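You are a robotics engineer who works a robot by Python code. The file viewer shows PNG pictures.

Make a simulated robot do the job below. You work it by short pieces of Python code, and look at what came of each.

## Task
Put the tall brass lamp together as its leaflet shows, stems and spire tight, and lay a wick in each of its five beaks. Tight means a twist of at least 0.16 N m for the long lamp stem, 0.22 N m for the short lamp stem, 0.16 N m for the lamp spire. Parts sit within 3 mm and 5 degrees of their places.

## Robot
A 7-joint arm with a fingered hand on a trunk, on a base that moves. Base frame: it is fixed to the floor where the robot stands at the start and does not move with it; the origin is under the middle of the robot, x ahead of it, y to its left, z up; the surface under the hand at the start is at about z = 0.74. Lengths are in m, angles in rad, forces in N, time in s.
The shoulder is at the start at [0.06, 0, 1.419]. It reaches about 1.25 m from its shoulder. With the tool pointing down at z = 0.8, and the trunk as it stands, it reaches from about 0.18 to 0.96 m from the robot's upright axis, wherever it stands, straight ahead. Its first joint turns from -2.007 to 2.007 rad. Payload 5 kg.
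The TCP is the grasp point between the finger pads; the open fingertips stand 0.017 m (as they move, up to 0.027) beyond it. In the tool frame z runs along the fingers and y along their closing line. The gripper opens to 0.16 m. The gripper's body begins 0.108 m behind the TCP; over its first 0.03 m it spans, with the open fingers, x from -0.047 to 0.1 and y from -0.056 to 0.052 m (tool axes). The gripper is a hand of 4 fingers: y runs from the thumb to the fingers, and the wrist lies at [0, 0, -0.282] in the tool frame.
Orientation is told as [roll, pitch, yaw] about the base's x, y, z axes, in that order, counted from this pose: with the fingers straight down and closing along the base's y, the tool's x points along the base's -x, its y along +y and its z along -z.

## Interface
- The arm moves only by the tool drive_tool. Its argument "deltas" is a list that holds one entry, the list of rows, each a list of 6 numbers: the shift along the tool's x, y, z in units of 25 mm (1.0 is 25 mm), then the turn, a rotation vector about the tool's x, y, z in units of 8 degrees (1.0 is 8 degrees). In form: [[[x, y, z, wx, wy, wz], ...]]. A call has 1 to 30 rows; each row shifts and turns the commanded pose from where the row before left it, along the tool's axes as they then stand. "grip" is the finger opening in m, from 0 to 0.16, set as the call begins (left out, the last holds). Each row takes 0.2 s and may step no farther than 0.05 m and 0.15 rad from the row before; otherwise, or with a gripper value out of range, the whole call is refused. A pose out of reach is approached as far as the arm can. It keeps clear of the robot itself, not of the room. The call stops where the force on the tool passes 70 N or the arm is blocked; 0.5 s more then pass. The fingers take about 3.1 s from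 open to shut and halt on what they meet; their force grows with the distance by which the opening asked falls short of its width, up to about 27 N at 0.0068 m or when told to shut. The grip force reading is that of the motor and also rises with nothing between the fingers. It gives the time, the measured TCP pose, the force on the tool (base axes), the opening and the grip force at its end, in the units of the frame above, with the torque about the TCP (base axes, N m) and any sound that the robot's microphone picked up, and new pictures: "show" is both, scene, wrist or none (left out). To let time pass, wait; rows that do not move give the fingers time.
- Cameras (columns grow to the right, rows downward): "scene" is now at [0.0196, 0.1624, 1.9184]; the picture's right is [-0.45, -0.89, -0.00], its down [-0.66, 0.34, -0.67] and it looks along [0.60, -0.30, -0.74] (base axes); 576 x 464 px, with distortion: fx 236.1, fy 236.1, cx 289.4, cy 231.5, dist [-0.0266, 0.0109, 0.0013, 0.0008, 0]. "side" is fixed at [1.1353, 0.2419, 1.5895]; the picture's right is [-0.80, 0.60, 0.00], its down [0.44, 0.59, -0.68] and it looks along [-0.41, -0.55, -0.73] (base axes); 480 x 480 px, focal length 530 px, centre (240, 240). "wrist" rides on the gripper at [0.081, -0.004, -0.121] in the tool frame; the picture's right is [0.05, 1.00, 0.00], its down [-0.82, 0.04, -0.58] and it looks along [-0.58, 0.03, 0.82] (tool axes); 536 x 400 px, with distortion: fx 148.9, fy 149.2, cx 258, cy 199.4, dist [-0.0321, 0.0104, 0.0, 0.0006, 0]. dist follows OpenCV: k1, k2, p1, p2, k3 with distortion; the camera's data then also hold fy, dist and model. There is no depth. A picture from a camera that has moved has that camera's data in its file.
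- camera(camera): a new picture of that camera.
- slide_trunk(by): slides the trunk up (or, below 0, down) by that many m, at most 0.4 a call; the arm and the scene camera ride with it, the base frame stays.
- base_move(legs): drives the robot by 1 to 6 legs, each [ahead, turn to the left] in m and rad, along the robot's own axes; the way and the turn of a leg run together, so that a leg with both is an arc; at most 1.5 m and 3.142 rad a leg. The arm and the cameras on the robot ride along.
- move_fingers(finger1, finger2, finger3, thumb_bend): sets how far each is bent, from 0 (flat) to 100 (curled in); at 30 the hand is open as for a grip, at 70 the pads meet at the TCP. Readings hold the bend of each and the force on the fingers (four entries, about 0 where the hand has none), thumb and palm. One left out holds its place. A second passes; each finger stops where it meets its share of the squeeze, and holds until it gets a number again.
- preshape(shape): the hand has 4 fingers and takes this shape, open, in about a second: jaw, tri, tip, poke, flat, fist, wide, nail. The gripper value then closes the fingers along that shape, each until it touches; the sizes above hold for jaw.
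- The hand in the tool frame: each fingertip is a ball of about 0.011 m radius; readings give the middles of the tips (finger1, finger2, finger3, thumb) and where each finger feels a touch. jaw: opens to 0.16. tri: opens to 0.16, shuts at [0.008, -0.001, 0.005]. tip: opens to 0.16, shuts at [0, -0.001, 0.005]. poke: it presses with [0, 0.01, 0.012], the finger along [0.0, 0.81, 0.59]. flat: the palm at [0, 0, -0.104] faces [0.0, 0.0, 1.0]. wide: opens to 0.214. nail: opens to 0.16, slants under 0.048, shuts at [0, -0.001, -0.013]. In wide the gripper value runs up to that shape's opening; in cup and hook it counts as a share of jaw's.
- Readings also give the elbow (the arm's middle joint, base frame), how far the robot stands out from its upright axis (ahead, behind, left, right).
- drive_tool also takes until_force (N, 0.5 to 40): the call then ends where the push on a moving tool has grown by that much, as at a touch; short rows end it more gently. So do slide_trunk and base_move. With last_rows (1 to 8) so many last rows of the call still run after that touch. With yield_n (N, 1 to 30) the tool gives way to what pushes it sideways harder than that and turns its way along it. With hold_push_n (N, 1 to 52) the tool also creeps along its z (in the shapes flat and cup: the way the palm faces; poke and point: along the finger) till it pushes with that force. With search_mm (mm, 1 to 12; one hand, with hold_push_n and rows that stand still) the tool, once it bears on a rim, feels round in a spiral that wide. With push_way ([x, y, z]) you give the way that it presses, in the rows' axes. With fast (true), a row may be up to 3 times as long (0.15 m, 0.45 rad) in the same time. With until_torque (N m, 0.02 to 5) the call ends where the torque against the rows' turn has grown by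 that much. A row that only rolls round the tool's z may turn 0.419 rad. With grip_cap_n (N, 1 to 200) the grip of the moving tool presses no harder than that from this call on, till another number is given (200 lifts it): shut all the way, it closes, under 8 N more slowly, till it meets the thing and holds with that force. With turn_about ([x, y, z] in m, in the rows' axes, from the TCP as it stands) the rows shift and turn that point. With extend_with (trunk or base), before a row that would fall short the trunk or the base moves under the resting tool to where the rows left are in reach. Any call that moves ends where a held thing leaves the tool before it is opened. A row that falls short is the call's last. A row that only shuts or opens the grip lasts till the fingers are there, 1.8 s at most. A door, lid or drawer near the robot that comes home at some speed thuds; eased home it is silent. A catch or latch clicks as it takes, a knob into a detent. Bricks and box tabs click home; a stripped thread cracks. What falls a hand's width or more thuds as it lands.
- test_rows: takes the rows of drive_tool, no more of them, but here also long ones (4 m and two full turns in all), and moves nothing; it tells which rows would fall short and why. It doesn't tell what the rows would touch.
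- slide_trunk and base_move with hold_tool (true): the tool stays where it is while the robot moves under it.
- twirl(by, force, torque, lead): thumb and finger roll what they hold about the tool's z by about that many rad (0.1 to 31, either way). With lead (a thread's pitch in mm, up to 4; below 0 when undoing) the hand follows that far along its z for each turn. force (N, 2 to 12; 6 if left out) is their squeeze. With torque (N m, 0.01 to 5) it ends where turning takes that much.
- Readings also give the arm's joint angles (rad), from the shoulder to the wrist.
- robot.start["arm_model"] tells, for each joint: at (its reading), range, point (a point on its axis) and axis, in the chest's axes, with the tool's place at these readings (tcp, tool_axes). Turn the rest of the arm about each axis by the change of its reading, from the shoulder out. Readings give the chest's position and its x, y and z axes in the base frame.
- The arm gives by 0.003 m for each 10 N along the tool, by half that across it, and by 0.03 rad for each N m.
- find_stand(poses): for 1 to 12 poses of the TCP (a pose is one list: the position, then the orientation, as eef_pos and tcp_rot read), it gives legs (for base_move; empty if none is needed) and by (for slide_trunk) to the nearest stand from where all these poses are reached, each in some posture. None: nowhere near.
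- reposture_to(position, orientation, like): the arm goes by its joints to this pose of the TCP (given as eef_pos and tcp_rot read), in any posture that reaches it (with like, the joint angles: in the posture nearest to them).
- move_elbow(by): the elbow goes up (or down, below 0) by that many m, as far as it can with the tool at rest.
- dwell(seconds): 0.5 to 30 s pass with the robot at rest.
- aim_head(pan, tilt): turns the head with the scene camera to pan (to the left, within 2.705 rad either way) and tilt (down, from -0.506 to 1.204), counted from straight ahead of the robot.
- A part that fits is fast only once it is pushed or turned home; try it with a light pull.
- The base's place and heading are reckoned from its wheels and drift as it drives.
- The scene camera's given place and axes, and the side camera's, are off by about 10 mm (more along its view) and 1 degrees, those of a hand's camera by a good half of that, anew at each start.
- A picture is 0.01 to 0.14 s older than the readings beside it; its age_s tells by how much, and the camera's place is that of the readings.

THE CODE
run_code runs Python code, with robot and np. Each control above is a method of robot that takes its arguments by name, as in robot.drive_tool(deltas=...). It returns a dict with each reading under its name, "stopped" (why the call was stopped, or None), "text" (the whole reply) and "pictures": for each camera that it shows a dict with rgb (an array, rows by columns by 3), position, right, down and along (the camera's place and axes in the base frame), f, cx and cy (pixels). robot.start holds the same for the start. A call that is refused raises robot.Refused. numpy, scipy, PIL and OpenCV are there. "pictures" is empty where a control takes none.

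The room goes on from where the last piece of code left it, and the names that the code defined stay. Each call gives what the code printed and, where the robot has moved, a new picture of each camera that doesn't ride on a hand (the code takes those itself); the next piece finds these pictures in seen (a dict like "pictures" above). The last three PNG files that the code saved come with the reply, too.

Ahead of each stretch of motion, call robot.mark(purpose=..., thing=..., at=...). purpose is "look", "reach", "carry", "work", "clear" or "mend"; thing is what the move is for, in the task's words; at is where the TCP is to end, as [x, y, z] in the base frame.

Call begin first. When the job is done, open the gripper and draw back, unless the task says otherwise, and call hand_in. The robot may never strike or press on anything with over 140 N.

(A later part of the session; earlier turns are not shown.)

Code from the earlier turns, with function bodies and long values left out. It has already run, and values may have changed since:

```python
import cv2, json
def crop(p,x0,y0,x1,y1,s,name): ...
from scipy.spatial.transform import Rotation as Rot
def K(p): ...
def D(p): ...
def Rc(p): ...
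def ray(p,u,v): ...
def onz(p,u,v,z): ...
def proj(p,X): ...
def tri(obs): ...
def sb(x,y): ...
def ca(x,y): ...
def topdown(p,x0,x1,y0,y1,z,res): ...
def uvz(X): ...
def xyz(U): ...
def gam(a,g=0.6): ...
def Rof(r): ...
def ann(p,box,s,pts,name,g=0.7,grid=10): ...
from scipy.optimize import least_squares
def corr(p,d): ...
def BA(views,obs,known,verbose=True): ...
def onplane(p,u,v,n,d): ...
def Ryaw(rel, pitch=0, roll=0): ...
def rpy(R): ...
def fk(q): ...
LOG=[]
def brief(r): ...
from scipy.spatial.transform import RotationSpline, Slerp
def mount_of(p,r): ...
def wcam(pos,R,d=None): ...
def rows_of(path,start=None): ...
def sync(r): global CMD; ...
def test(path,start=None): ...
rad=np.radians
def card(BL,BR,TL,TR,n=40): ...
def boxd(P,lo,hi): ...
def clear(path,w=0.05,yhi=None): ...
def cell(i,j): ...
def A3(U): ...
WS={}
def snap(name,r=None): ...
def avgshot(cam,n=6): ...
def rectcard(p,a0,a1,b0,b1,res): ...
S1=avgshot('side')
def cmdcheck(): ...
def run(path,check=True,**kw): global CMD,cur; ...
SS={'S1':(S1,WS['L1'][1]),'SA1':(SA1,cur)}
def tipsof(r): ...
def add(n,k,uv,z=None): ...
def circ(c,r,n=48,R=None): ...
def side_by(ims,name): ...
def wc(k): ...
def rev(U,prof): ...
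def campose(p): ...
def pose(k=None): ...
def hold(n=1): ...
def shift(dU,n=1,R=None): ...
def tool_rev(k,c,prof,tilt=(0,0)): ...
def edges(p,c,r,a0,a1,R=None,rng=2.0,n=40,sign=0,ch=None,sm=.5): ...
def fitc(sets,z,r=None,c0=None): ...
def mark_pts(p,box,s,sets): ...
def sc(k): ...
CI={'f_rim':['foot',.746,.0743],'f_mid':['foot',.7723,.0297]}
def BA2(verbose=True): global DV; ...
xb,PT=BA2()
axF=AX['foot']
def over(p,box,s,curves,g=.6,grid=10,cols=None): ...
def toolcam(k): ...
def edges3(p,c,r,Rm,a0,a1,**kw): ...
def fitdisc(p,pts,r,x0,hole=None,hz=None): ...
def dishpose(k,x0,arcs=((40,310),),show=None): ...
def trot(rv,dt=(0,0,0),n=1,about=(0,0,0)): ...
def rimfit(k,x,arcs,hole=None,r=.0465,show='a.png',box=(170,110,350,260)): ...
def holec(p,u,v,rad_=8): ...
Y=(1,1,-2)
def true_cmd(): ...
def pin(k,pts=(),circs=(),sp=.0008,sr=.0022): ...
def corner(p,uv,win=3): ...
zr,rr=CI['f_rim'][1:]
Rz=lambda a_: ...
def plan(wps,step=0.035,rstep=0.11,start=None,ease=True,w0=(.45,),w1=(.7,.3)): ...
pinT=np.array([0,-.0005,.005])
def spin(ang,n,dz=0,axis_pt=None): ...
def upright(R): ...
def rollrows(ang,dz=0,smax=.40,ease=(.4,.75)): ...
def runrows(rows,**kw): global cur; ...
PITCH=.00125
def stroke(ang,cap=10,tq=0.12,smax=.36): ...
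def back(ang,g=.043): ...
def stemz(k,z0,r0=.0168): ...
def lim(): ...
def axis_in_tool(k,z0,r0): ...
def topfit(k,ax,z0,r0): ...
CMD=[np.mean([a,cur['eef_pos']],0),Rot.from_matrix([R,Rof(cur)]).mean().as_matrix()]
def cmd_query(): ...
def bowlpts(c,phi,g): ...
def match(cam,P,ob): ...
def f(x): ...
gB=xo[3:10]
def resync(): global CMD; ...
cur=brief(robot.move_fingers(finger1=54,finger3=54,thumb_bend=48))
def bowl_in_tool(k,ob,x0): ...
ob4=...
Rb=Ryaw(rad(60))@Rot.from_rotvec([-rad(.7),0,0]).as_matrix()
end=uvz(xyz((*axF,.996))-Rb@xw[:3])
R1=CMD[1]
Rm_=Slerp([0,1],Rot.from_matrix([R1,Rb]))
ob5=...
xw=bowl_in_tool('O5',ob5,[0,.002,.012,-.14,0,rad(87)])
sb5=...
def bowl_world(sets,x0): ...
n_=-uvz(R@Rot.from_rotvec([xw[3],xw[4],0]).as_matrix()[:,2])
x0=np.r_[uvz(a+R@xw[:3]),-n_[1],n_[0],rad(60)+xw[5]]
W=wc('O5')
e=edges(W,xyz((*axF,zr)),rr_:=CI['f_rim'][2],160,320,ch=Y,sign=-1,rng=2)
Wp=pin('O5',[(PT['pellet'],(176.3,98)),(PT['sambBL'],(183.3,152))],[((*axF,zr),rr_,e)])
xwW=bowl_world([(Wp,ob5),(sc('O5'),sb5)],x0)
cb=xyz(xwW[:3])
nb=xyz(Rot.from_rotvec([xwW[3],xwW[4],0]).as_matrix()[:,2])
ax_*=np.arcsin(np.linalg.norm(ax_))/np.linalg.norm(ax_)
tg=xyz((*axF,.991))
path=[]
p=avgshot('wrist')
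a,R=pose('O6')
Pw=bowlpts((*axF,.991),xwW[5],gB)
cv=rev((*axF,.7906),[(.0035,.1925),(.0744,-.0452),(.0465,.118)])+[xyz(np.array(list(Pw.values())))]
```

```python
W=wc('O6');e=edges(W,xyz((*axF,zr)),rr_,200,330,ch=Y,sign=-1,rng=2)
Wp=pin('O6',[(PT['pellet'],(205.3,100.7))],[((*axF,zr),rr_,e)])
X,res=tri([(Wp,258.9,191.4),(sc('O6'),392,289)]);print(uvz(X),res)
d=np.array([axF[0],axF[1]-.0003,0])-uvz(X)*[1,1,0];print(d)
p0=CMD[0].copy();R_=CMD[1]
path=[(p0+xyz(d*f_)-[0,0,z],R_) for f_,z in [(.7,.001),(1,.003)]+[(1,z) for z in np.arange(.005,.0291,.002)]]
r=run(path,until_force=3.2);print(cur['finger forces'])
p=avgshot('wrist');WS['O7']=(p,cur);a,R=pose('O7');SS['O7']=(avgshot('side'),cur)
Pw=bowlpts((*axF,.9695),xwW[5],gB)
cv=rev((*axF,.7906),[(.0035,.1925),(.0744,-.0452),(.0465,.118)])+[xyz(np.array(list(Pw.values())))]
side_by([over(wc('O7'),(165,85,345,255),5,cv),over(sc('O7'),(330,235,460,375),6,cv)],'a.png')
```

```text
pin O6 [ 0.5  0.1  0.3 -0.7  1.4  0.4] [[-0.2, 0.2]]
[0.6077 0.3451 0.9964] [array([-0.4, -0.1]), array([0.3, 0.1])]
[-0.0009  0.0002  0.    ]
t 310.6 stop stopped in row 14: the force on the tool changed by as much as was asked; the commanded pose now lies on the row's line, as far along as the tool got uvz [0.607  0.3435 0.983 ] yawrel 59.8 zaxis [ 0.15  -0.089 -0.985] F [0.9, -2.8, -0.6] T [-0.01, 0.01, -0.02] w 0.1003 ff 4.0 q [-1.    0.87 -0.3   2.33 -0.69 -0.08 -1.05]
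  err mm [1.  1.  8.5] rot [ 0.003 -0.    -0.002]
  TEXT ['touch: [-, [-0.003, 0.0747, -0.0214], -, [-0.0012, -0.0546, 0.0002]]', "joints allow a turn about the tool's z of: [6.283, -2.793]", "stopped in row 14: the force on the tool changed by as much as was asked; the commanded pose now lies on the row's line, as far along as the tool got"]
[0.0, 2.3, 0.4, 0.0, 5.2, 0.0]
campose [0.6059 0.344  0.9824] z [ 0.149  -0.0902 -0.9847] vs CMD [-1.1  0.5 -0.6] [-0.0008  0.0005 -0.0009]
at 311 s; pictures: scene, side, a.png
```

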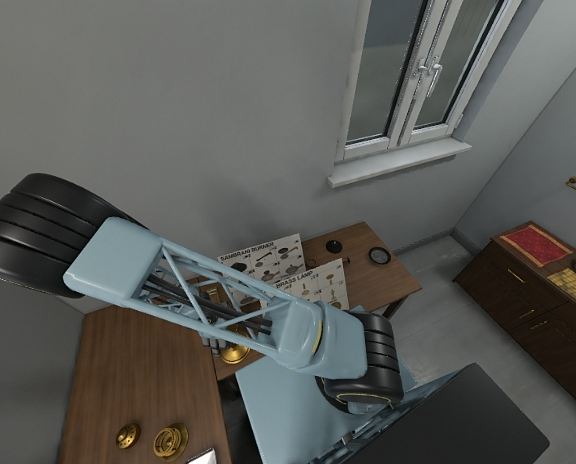

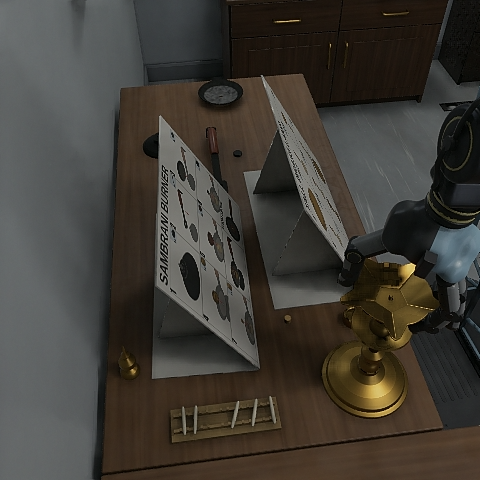

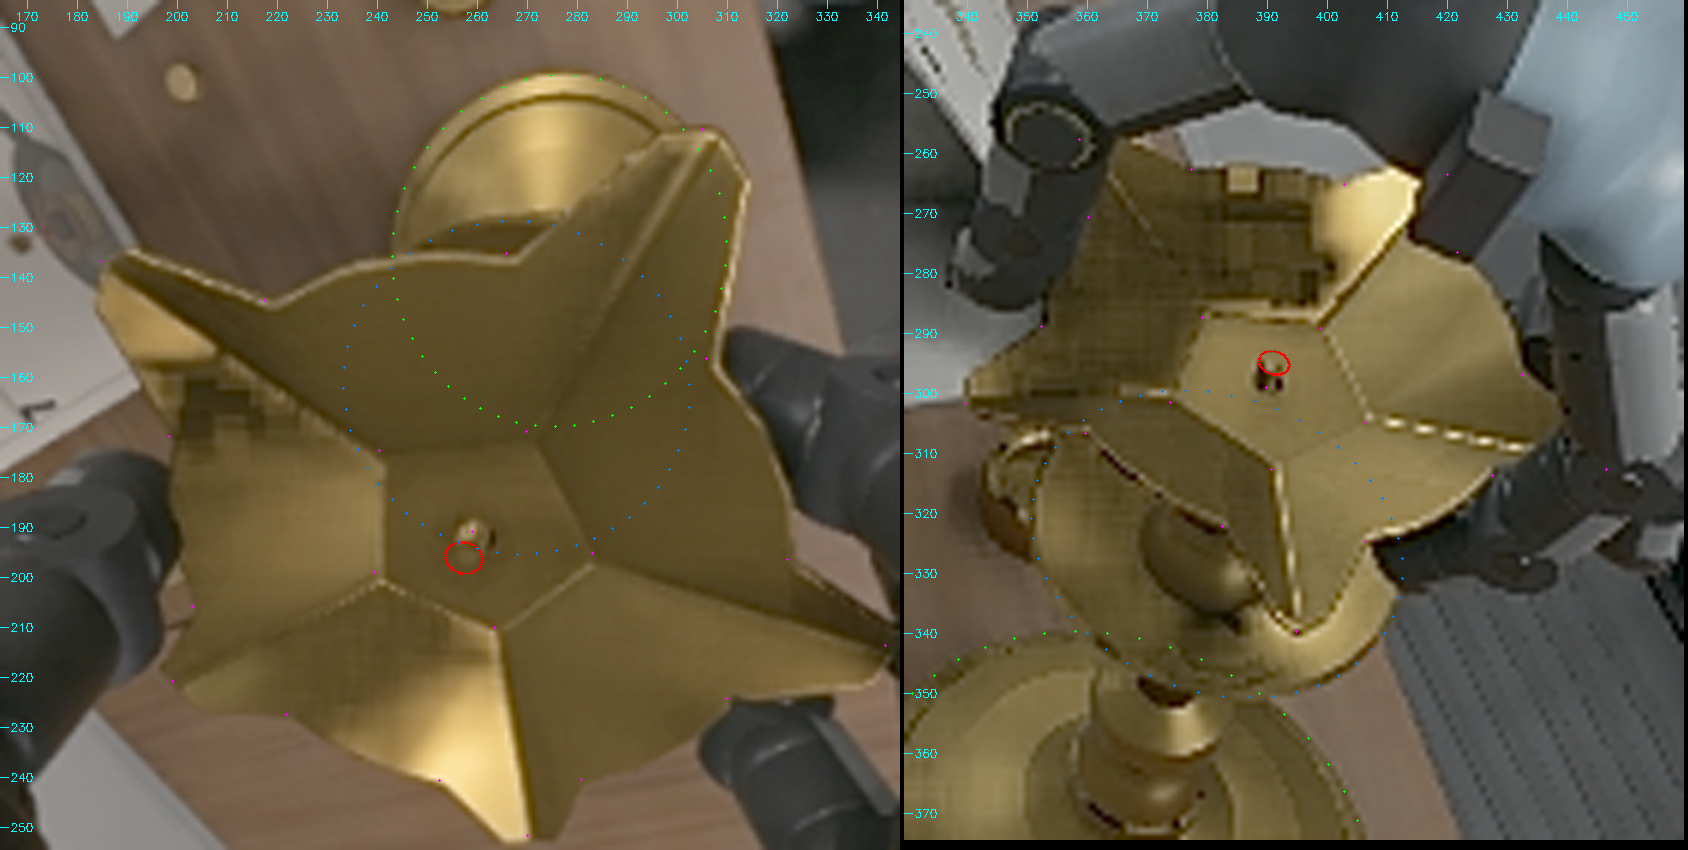

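```python
resync();R1=CMD[1];U0=uvz(CMD[0]);ydir=uvz(R1[:,1])*[1,1,0]
RS=Ryaw(0,rad(1.5));Rm_=Slerp([0,1],Rot.from_matrix([R1,RS]))
path=plan([(U0+ydir*.008+[0,0,.006],R1),(U0+ydir*.011+[0,0,.05],R1),((.68,.39,1.06),Rm_(.35).as_matrix()),((.86,.43,1.04),Rm_(.85).as_matrix()),((.99,.42,.94),RS),((1.014,.385,.868),RS),((1.016,.33,.828),RS)],step=.036,w0=(.2,.5))
print(len(path),(uvz(np.array([q[0] for q in path[:4]]))-U0).round(3));clear(path,.16,.135);test(path)
robot.mark(purpose='clear',thing='five-beaked lamp bowl',at=A3(U0+ydir*.011+[0,0,.05]))
cur=brief(robot.preshape(shape='tip'));print(cur['finger forces'])
robot.mark(purpose='reach',thing='lamp spire',at=A3((1.017,.276,.78)))
r=run(path)
p=avgshot('wrist');WS['P1']=(p,cur);a,R=pose('P1');SS['P1']=(avgshot('side'),cur)
profS=[(.018,.002),(.016,.030),(.016,.036),(.007,.055),(.001,.085)]
cv=rev((1.0172,.275,.7405),profS)
Pw=bowlpts((*axF,.9705),xwW[5],gB)
side_by([over(wc('P1'),(175,135,255,235),9,cv),over(sc('B11'),(108,335,148,390),16,cv)],'a.png')
side_by([over(sc('P1'),(330,245,455,350),8,[xyz(np.array(list(Pw.values())))])],'b.png')
```

```text
22 [[-0.005  0.003  0.004]
 [-0.008  0.005  0.02 ]
 [-0.009  0.006  0.052]
 [ 0.005  0.015  0.065]]
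leaflet mm [104 106 111 114 123 135 145 147 124 100  77  54  30  23  23  33  44  52  38  23  15   6] wall min 13
22 every row is in reach
fingertips at the last pose, as now bent (base frame): [[1.043, -0.161, 0.82], [1.092, -0.135, 0.822], [1.095, -0.19, 0.821], [1.014, -0.272, 0.822]]
t 311.5 stop None uvz [0.6043 0.3433 0.983 ] yawrel 59.8 zaxis [ 0.149 -0.087 -0.985] F [0.5, 0.3, 0.2] T [-0.01, -0.02, -0.01] w 0.1595 ff 0.1 q [-1.    0.87 -0.3   2.33 -0.69 -0.09 -1.05]
[0.0, 0.2, 0.1, 0.0, 0.0, 0.1]
t 316.4 stop None uvz [1.0157 0.3307 0.8283] yawrel 0.1 zaxis [ 0.026 -0.003 -1.   ] F [-1.2, -0.9, -0.3] T [0.02, -0.02, -0.01] w 0.1602 ff 0.1 q [-0.2   1.4   0.13  1.14 -0.25  0.59 -1.08]
  err mm [-0.3  0.7  0.3] rot [-0.003  0.     0.002]
  TEXT ["joints allow a turn about the tool's z of: [4.712, -2.269]"]
campose [1.0158 0.3302 0.828 ] z [ 0.0272 -0.0016 -0.9996] vs CMD [-0.2  0.2  0. ] [-0.0016 -0.001   0.0016]
at 316 s; pictures: scene, side, a.png, b.png
```

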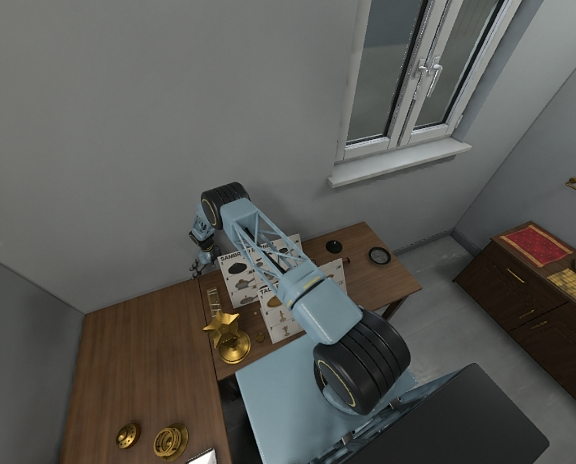

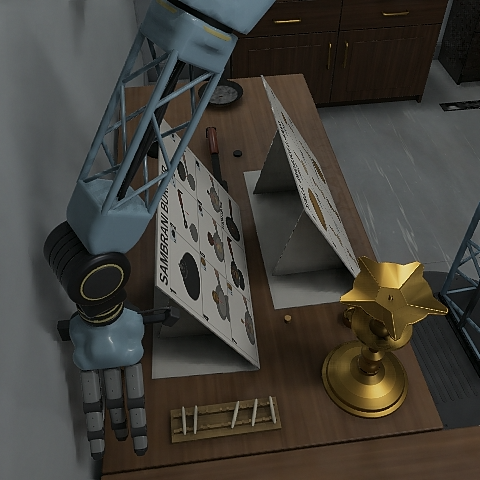

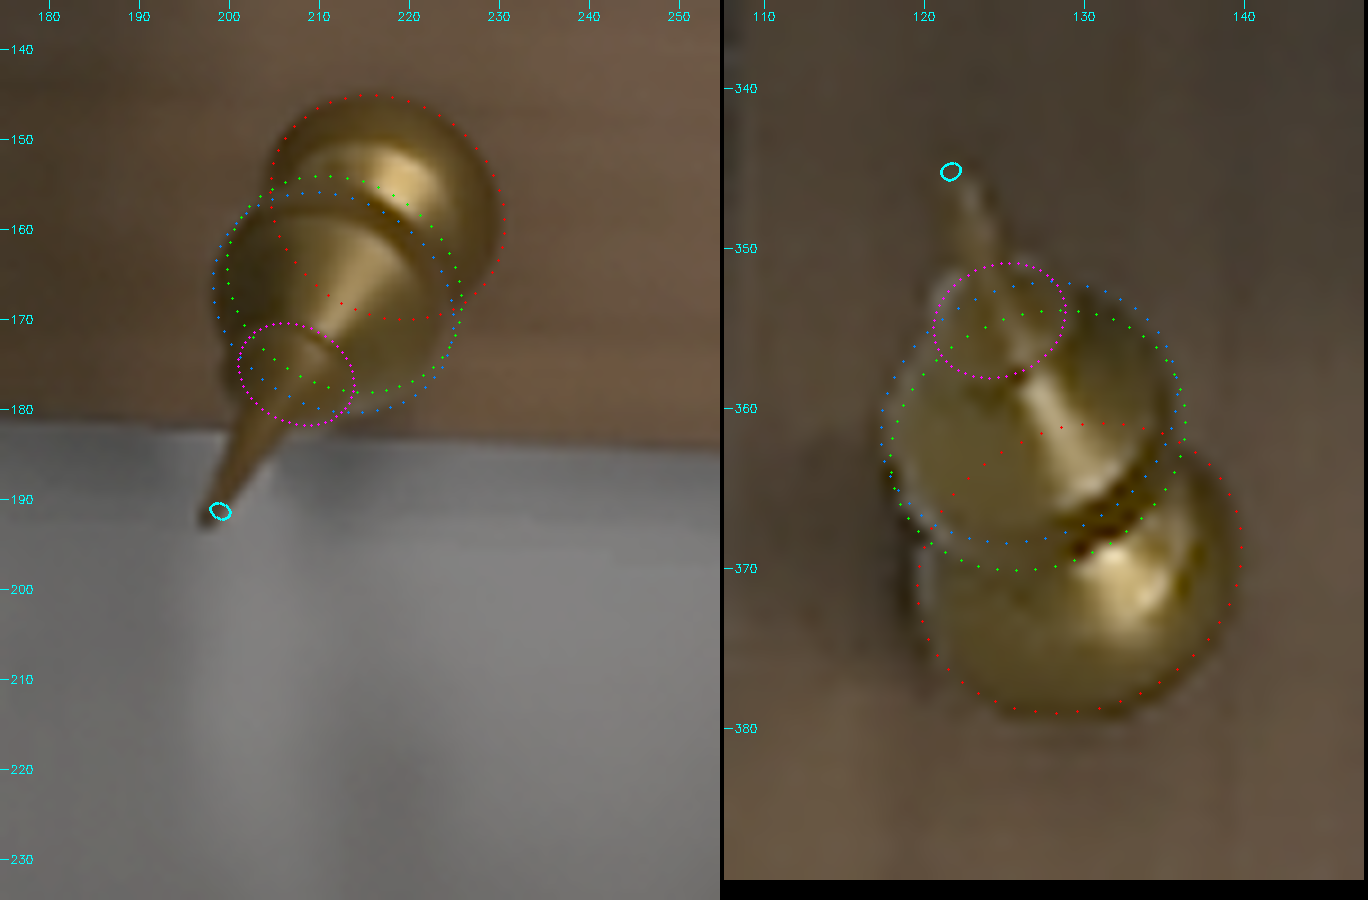

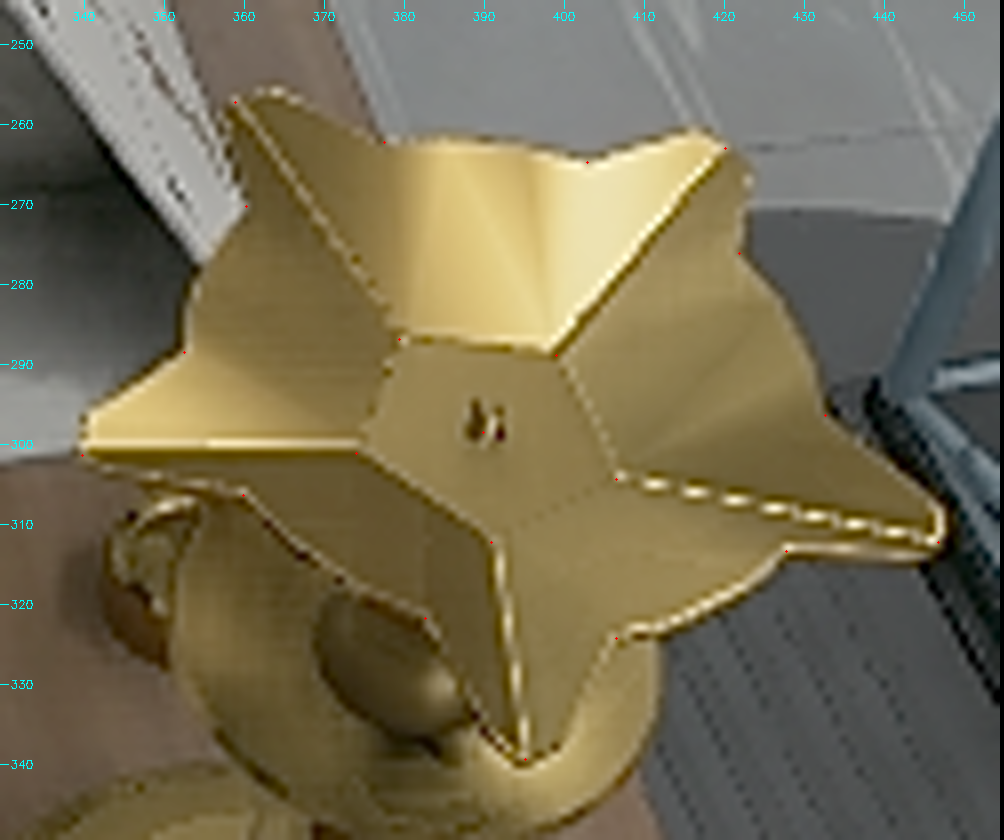

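```python
off=CMD[0]-np.mean([a,cur['eef_pos']],0)
tgt=xyz((1.0172,.2745,.7738))-RS@np.array([0,-.0003,.005])+off
U=uvz(tgt);print(U)
path=plan([((U[0],.292,.797),RS),(U,RS)],step=.009);path+=path[-1:]*1
clear(path,.06,.135)
r=run(path,grip=0.048)
p=avgshot('wrist');WS['P2']=(p,cur);a,R=pose('P2');print(cur['fingertips'])
profS=[(.018,.002),(.016,.031),(.0148,.039),(.007,.057),(.001,.087)]
cv=rev((1.0172,.2745,.7405),profS)+[tipsof(cur)]
side_by([over(wc('P2'),(195,140,320,250),8,cv)],'a.png')
```

```text
[1.0173 0.2744 0.7786]
leaflet mm [ 3  1  4  7 10 13 16 19 21 22 22] wall min 12
t 319.1 stop None uvz [1.0165 0.2758 0.7787] yawrel 0.1 zaxis [ 0.026 -0.005 -1.   ] F [-0.7, -0.1, 0.6] T [-0.01, -0.01, -0.02] w 0.0486 ff 0.2 q [-0.14  1.47  0.13  1.12 -0.27  0.54 -1.13]
  err mm [-0.8  1.4  0.1] rot [-0.005  0.     0.002]
  TEXT ["joints allow a turn about the tool's z of: [4.887, -2.269]"]
campose [1.0162 0.2747 0.7778] z [ 0.0284 -0.0022 -0.9996] vs CMD [-1.1  0.3 -0.8] [-0.0022 -0.0022  0.0011]
[[0.0303, 0.1223, -0.0138], [-0.0004, 0.0314, 0.0065], [-0.0299, 0.1202, -0.0093], [0.0002, -0.0389, 0.0041]]
at 319 s; pictures: scene, side, a.png
```

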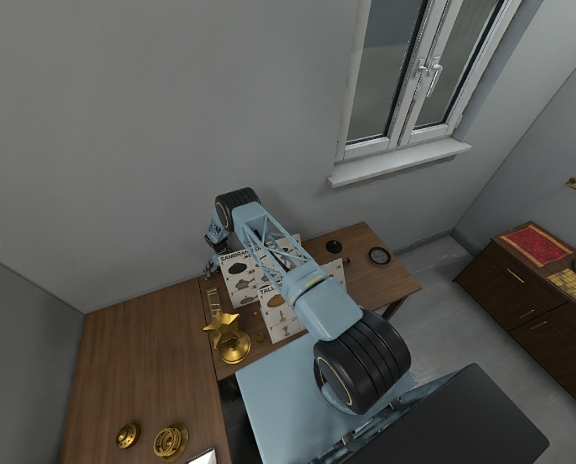

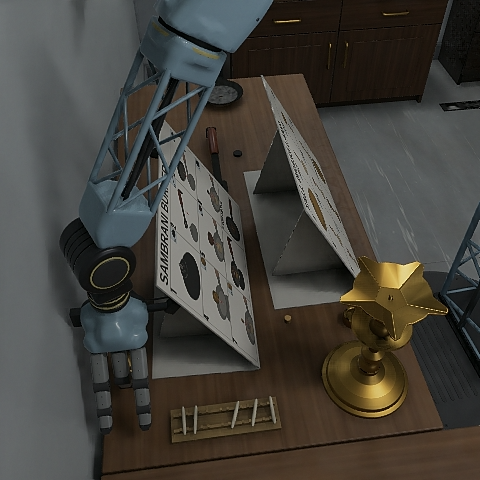

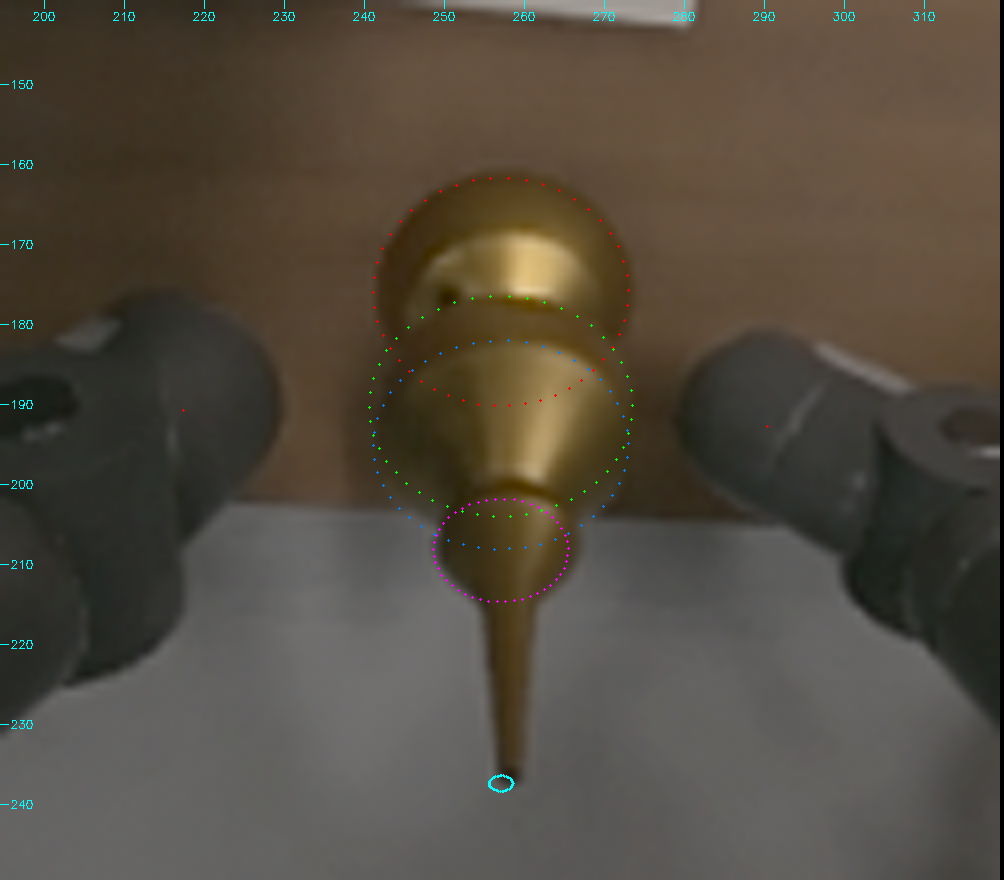

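```python
path=shift((.0005,0,-.0008));path+=path[-1:]*4
r=run(path,grip=0.0,grip_cap_n=200);print(cur['fingertips'],cur['finger forces'])
p=avgshot('wrist');WS['P3']=(p,cur);a,R=pose('P3');SS['P3']=(avgshot('side'),cur)
side_by([over(wc('P3'),(195,140,320,250),7,rev((1.0172,.2745,.7405),profS))],'a.png')
def shiftof(A_,B_,box):
    x0,y0,x1,y1=box;g=lambda p:cv2.GaussianBlur(p['rgb'].mean(2).astype(np.float32),(0,0),.7)[y0:y1,x0:x1]
    wm=np.eye(2,3,dtype=np.float32);cv2.findTransformECC(g(A_),g(B_),wm,cv2.MOTION_TRANSLATION,(3,100,1e-6),None,1);return wm[:,2].round(2)
print('leaflet shift px',shiftof(S1,SS['P3'][0],(195,270,255,360)),shiftof(S1,SS['P3'][0],(270,200,335,285)))
```

```text
t 321.7 stop None uvz [1.0171 0.2737 0.7775] yawrel 0.1 zaxis [ 0.026 -0.005 -1.   ] F [-0.4, 0.3, 0.1] T [-0.02, -0.02, -0.02] w 0.0258 ff 27.4 q [-0.13  1.48  0.13  1.11 -0.27  0.54 -1.13]
  err mm [-0.7 -0.6 -0.3] rot [-0.005  0.     0.002]
  TEXT ['mean force: [0.1, 0.05, 0.11]', 'touch: [-, [-0.0002, 0.0149, 0.0052], -, [0.0, -0.015, 0.0036]]', "joints allow a turn about the tool's z of: [4.887, -2.269]"]
[[0.03, 0.0992, 0.0029], [0.0006, 0.0226, 0.0056], [-0.03, 0.1049, 0.0005], [0.0005, -0.0246, 0.0028]] [0.1, 23.8, 0.1, 0.0, 23.9, 0.0]
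campose [1.0178 0.2758 0.7764] z [ 0.027  -0.0027 -0.9996] vs CMD [-0.   1.4 -1.4] [-0.0027 -0.0009  0.0005]
leaflet shift px [ 0.17 -0.26] [0.21 0.39]
at 322 s; pictures: scene, side, a.png
```

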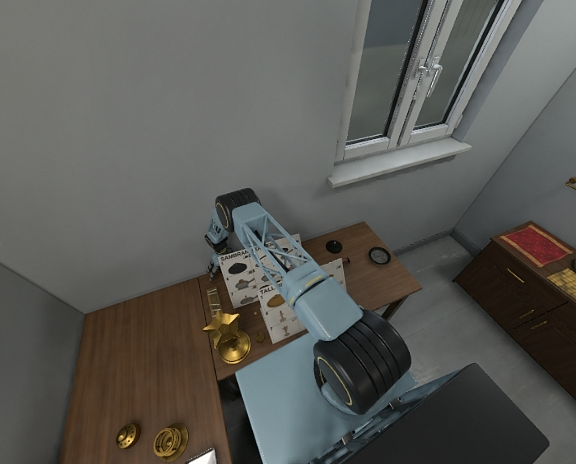

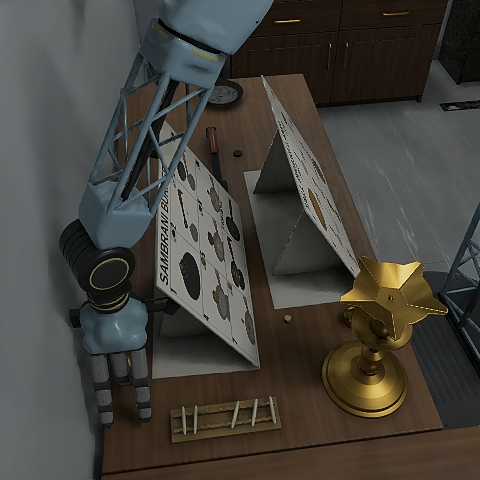

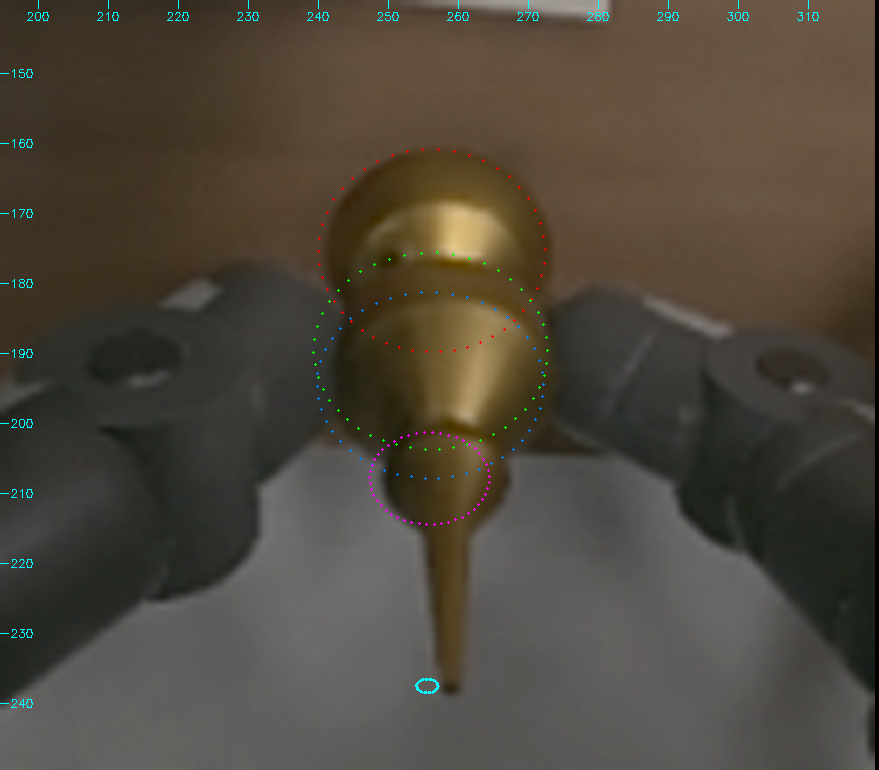

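```python
resync();R1=CMD[1]
botT=R1.T@np.array([0,0,-.0318])+np.array([0,-.0003,.005]);print(botT)
Re=Ryaw(rad(100))
end=uvz(xyz((*axF,.997))-Re@botT);print(end)
robot.mark(purpose='carry',thing='lamp spire',at=A3((*axF,1.017)))
path=plan([((1.0175,.282,.789),R1),((1.016,.345,.802),R1),((1.005,.405,.86),R1),((.93,.43,.98),Ryaw(rad(10))),((.76,.41,1.065),Ryaw(rad(55))),((end[0]+.012,end[1]+.005,1.065),Ryaw(rad(95))),(end,Re)],step=.04,w0=(.15,.4,.7))
print(len(path));clear(path,.03,.12)
r=run(path)
p=avgshot('wrist');WS['P4']=(p,cur);a,R=pose('P4');SS['P4']=(avgshot('side'),cur)
b=a+R@botT;print('bottom',uvz(b))
Pw=bowlpts((*axF,.9705),xwW[5],gB)
cv=[xyz(np.array(list(Pw.values())))]+rev((*axF,b[2]),profS)
side_by([over(wc('P4'),(195,105,320,245),6,cv),over(sc('P4'),(350,235,450,345),8,cv)],'a.png')
```

```text
[ 0.0008 -0.0003  0.0368]
[0.6063 0.3464 1.0338]
25
leaflet mm [ 20  16  13  22  37  54  58  55  55  55  58  68  81  96 113 130 146 161 176 173 166 161 160 155 152] wall min 11
t 327.2 stop None uvz [0.6063 0.3478 1.0341] yawrel 99.9 zaxis [-0.005 -0.001 -1.   ] F [-0.9, -0.3, -2.6] T [0.0, -0.03, 0.02] w 0.0258 ff 26.9 q [-0.42  0.73  0.21  2.33 -0.92  0.17 -1.76]
  err mm [-0.   1.4  0.3] rot [-0.001  0.005 -0.002]
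  TEXT ['touch: [-, [0.0002, 0.0148, 0.0065], -, [-0.0005, -0.0147, 0.0036]]', "joints allow a turn about the tool's z of: [6.283, -1.571]"]
campose [0.6056 0.3475 1.0333] z [-0.0067  0.0001 -1.    ] vs CMD [-0.8  1.1 -0.5] [ 0.0001  0.0067 -0.0023]
bottom [0.6058 0.3468 0.9965]
at 327 s; pictures: scene, side, a.png
```

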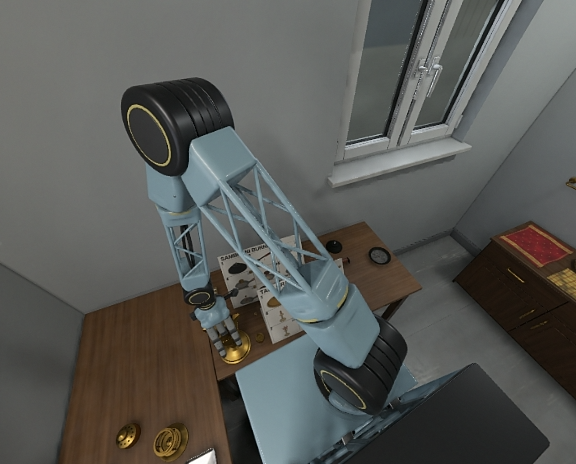

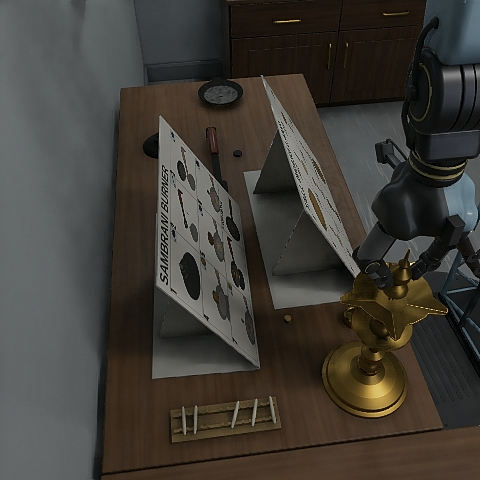

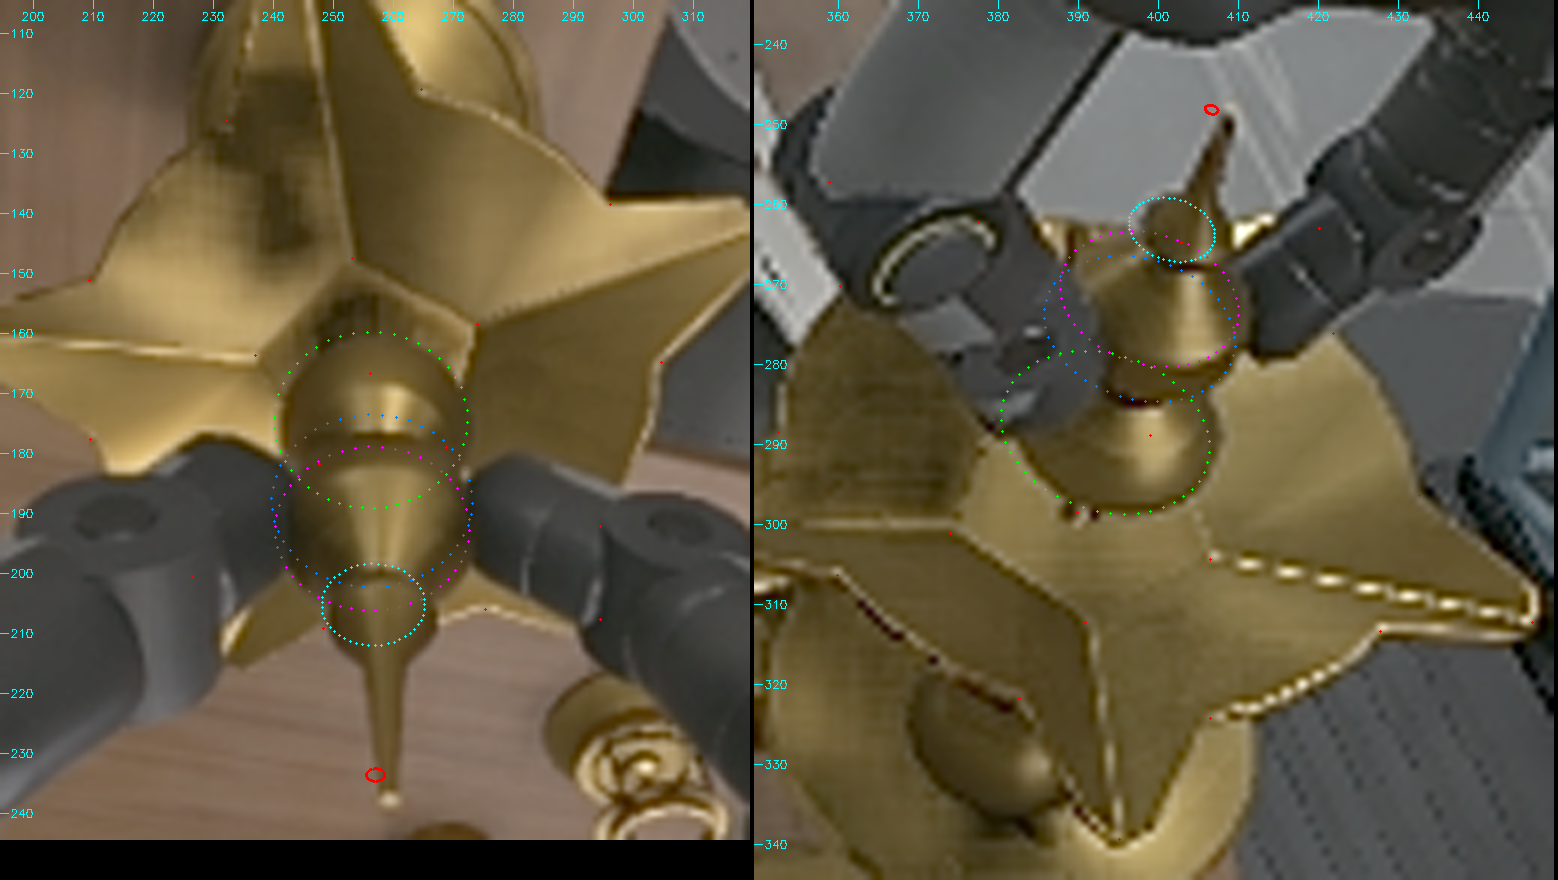

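```python
p0=CMD[0].copy();R_=CMD[1]
path=[(p0+xyz((.0007,-.0008,-z)),R_) for z in [.004,.008]+list(np.arange(.010,.0241,.002))]
r=run(path,until_force=4)
p=avgshot('wrist');WS['P5']=(p,cur);a,R=pose('P5');SS['P5']=(avgshot('side'),cur)
b=a+R@botT;print('bottom',uvz(b),uvz(np.array(cur['eef_pos'])+Rof(cur)@botT))
cv=[xyz(np.array(list(Pw.values())))]+rev((*axF,b[2]),profS)
side_by([over(wc('P5'),(195,105,320,245),6,cv),over(sc('P5'),(350,235,450,345),8,cv)],'a.png')
```

```text
t 329.5 stop stopped in row 9: the force on the tool changed by as much as was asked; the commanded pose now lies on the row's line, as far along as the tool got uvz [0.6071 0.345  1.016 ] yawrel 99.8 zaxis [-0.006 -0.002 -1.   ] F [0.0, -1.7, -4.3] T [0.05, 0.05, 0.0] w 0.0258 ff 27.2 q [-0.47  0.76  0.16  2.31 -0.94  0.13 -1.73]
  err mm [ 0.1 -0.7  6.2] rot [-0.002  0.006 -0.003]
  TEXT ['touch: [-, [0.0, 0.0149, 0.0055], -, [-0.0002, -0.0148, 0.0042]]', "joints allow a turn about the tool's z of: [6.283, -1.745]", "stopped in row 9: the force on the tool changed by as much as was asked; the commanded pose now lies on the row's line, as far along as the tool got"]
campose [0.606  0.3458 1.0167] z [-0.007  -0.0018 -1.    ] vs CMD [-1.1  0.8  0.7] [ 0.0002  0.0012 -0.0002]
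bottom [0.6062 0.345  0.9799] [0.6074 0.3441 0.9792]
at 330 s; pictures: scene, side, a.png
```

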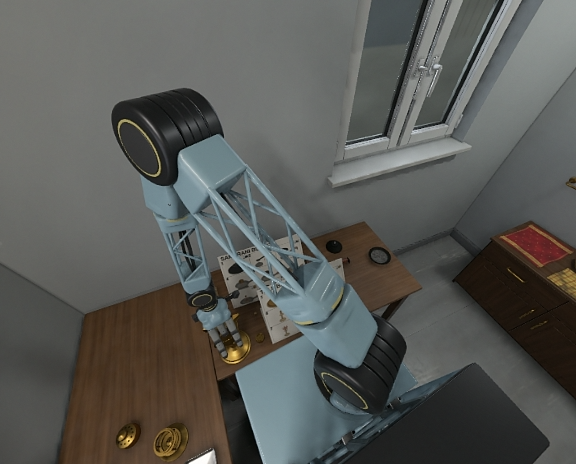

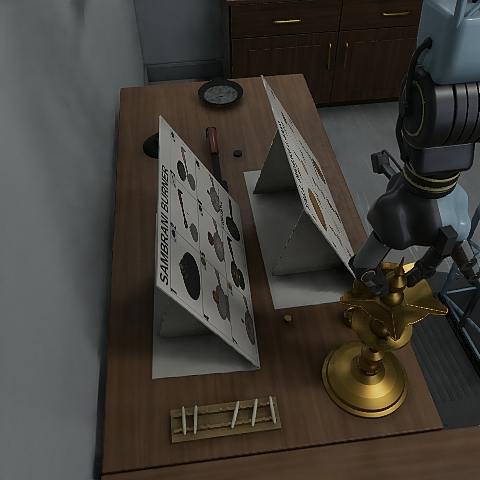

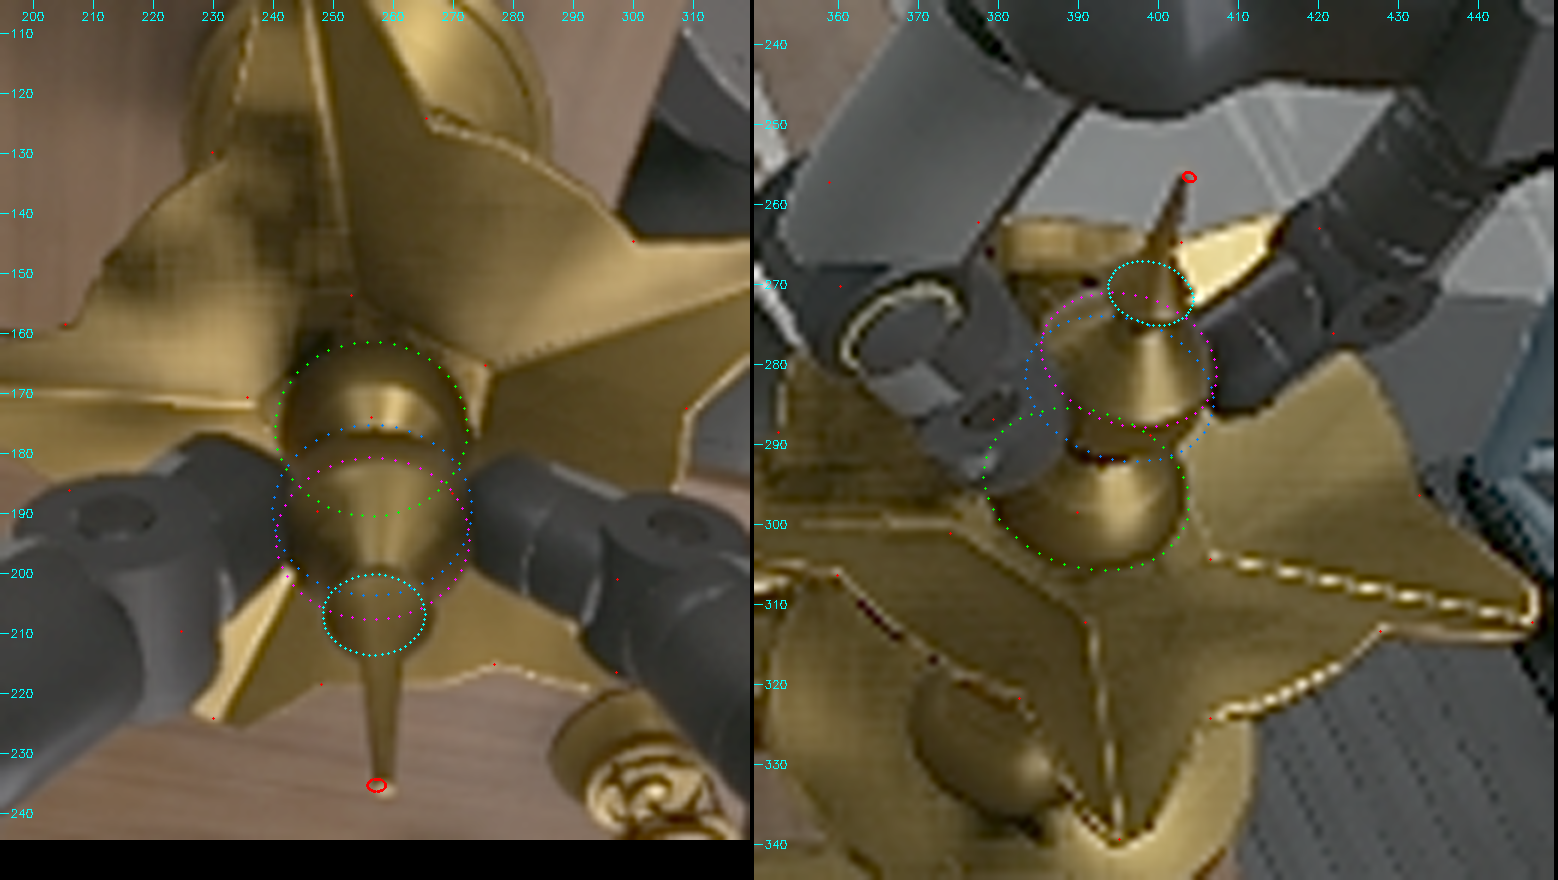

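```python
import inspect
resync();print(uvz(CMD[0]),uvz(CMD[1][:,2]))
SS['sp0']=(avgshot('side'),cur);WS['sp0']=(avgshot('wrist'),cur)
pose('sp0')
print(PITCH, pinT, botT)
side_by([ann(sc('sp0'),(330,215,470,350),5,None,None,.6,10), ann(wc('sp0'),(170,130,350,300),4,None,None,.6,10)],'a.png')
for r in LOG[-5:]: print(r['time_s'],r['ft_force'],r['ft_torque'],r.get('mean force'))
```

```text
[0.6068 0.3457 1.0161] [ 0.  0. -1.]
campose [0.606  0.3458 1.0167] z [-0.007  -0.0018 -1.    ] vs CMD [-0.7  0.1  0.6] [-0.0018  0.007  -0.003 ]
0.00125 [ 0.     -0.0005  0.005 ] [ 0.0008 -0.0003  0.0368]
316.4 [-1.2, -0.9, -0.3] [0.02, -0.02, -0.01] None
319.1 [-0.7, -0.1, 0.6] [-0.01, -0.01, -0.02] None
321.7 [-0.4, 0.3, 0.1] [-0.02, -0.02, -0.02] [0.1, 0.05, 0.11]
327.2 [-0.9, -0.3, -2.6] [0.0, -0.03, 0.02] None
329.5 [0.0, -1.7, -4.3] [0.05, 0.05, 0.0] None
at 330 s; pictures: scene, side, a.png
```

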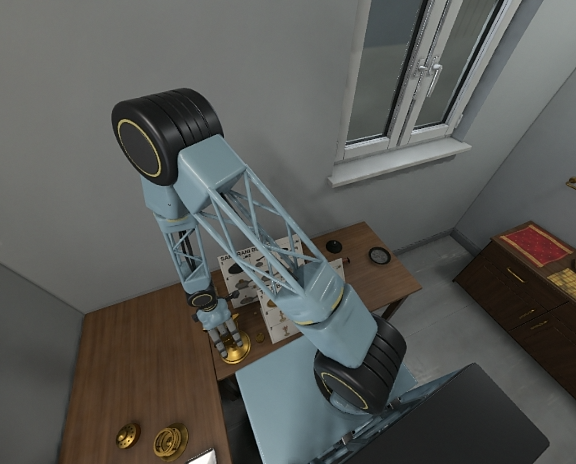

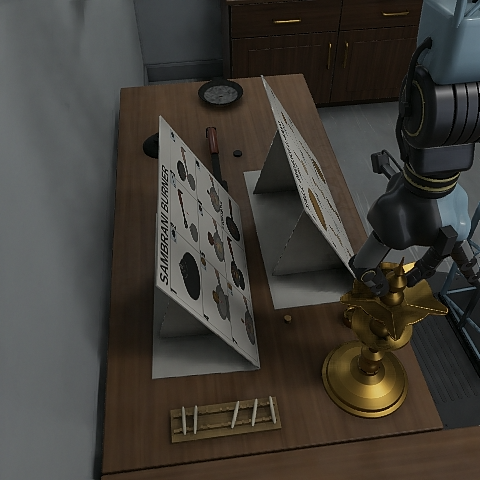

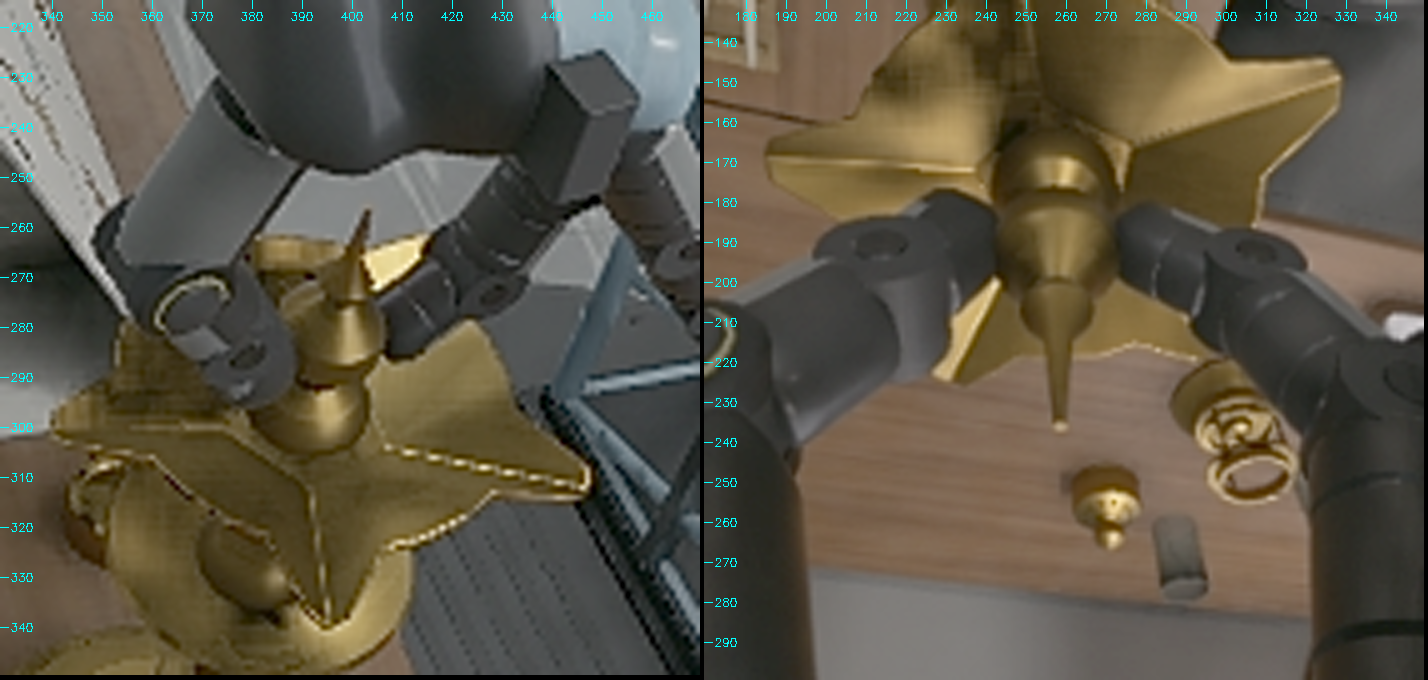

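```python
robot.mark(purpose='work',thing='lamp spire',at=A3([0.6068,0.3457,1.011]))
r=runrows(rollrows(6.2,PITCH*6.2/2/np.pi,.33),until_torque=0.15)
SS['sp1']=(avgshot('side'),cur);WS['sp1']=(avgshot('wrist'),cur)
pose('sp1')
side_by([ann(sc('sp1'),(330,215,470,350),5,None,None,.6,10), ann(wc('sp1'),(170,130,350,300),4,None,None,.6,10)],'a.png')
```

```text
t 334.1 stop None uvz [0.6074 0.3442 1.0138] yawrel 104.6 zaxis [-0.004 -0.001 -1.   ] F [-1.3, -0.7, 0.3] T [0.02, 0.03, -0.01] w 0.0254 ff 26.9 q [-1.07  0.84 -0.5   2.31  1.44  0.38  2.24]
    [0.698, -6.283] [0.0, 25.5, 0.0, 0.1, 25.4, 0.0] None []
campose [0.6067 0.3461 1.0144] z [-0.005  -0.0013 -1.    ] vs CMD [-0.   0.4 -0.4] [-0.0013  0.005  -0.0038]
at 334 s; pictures: scene, side, a.png
```

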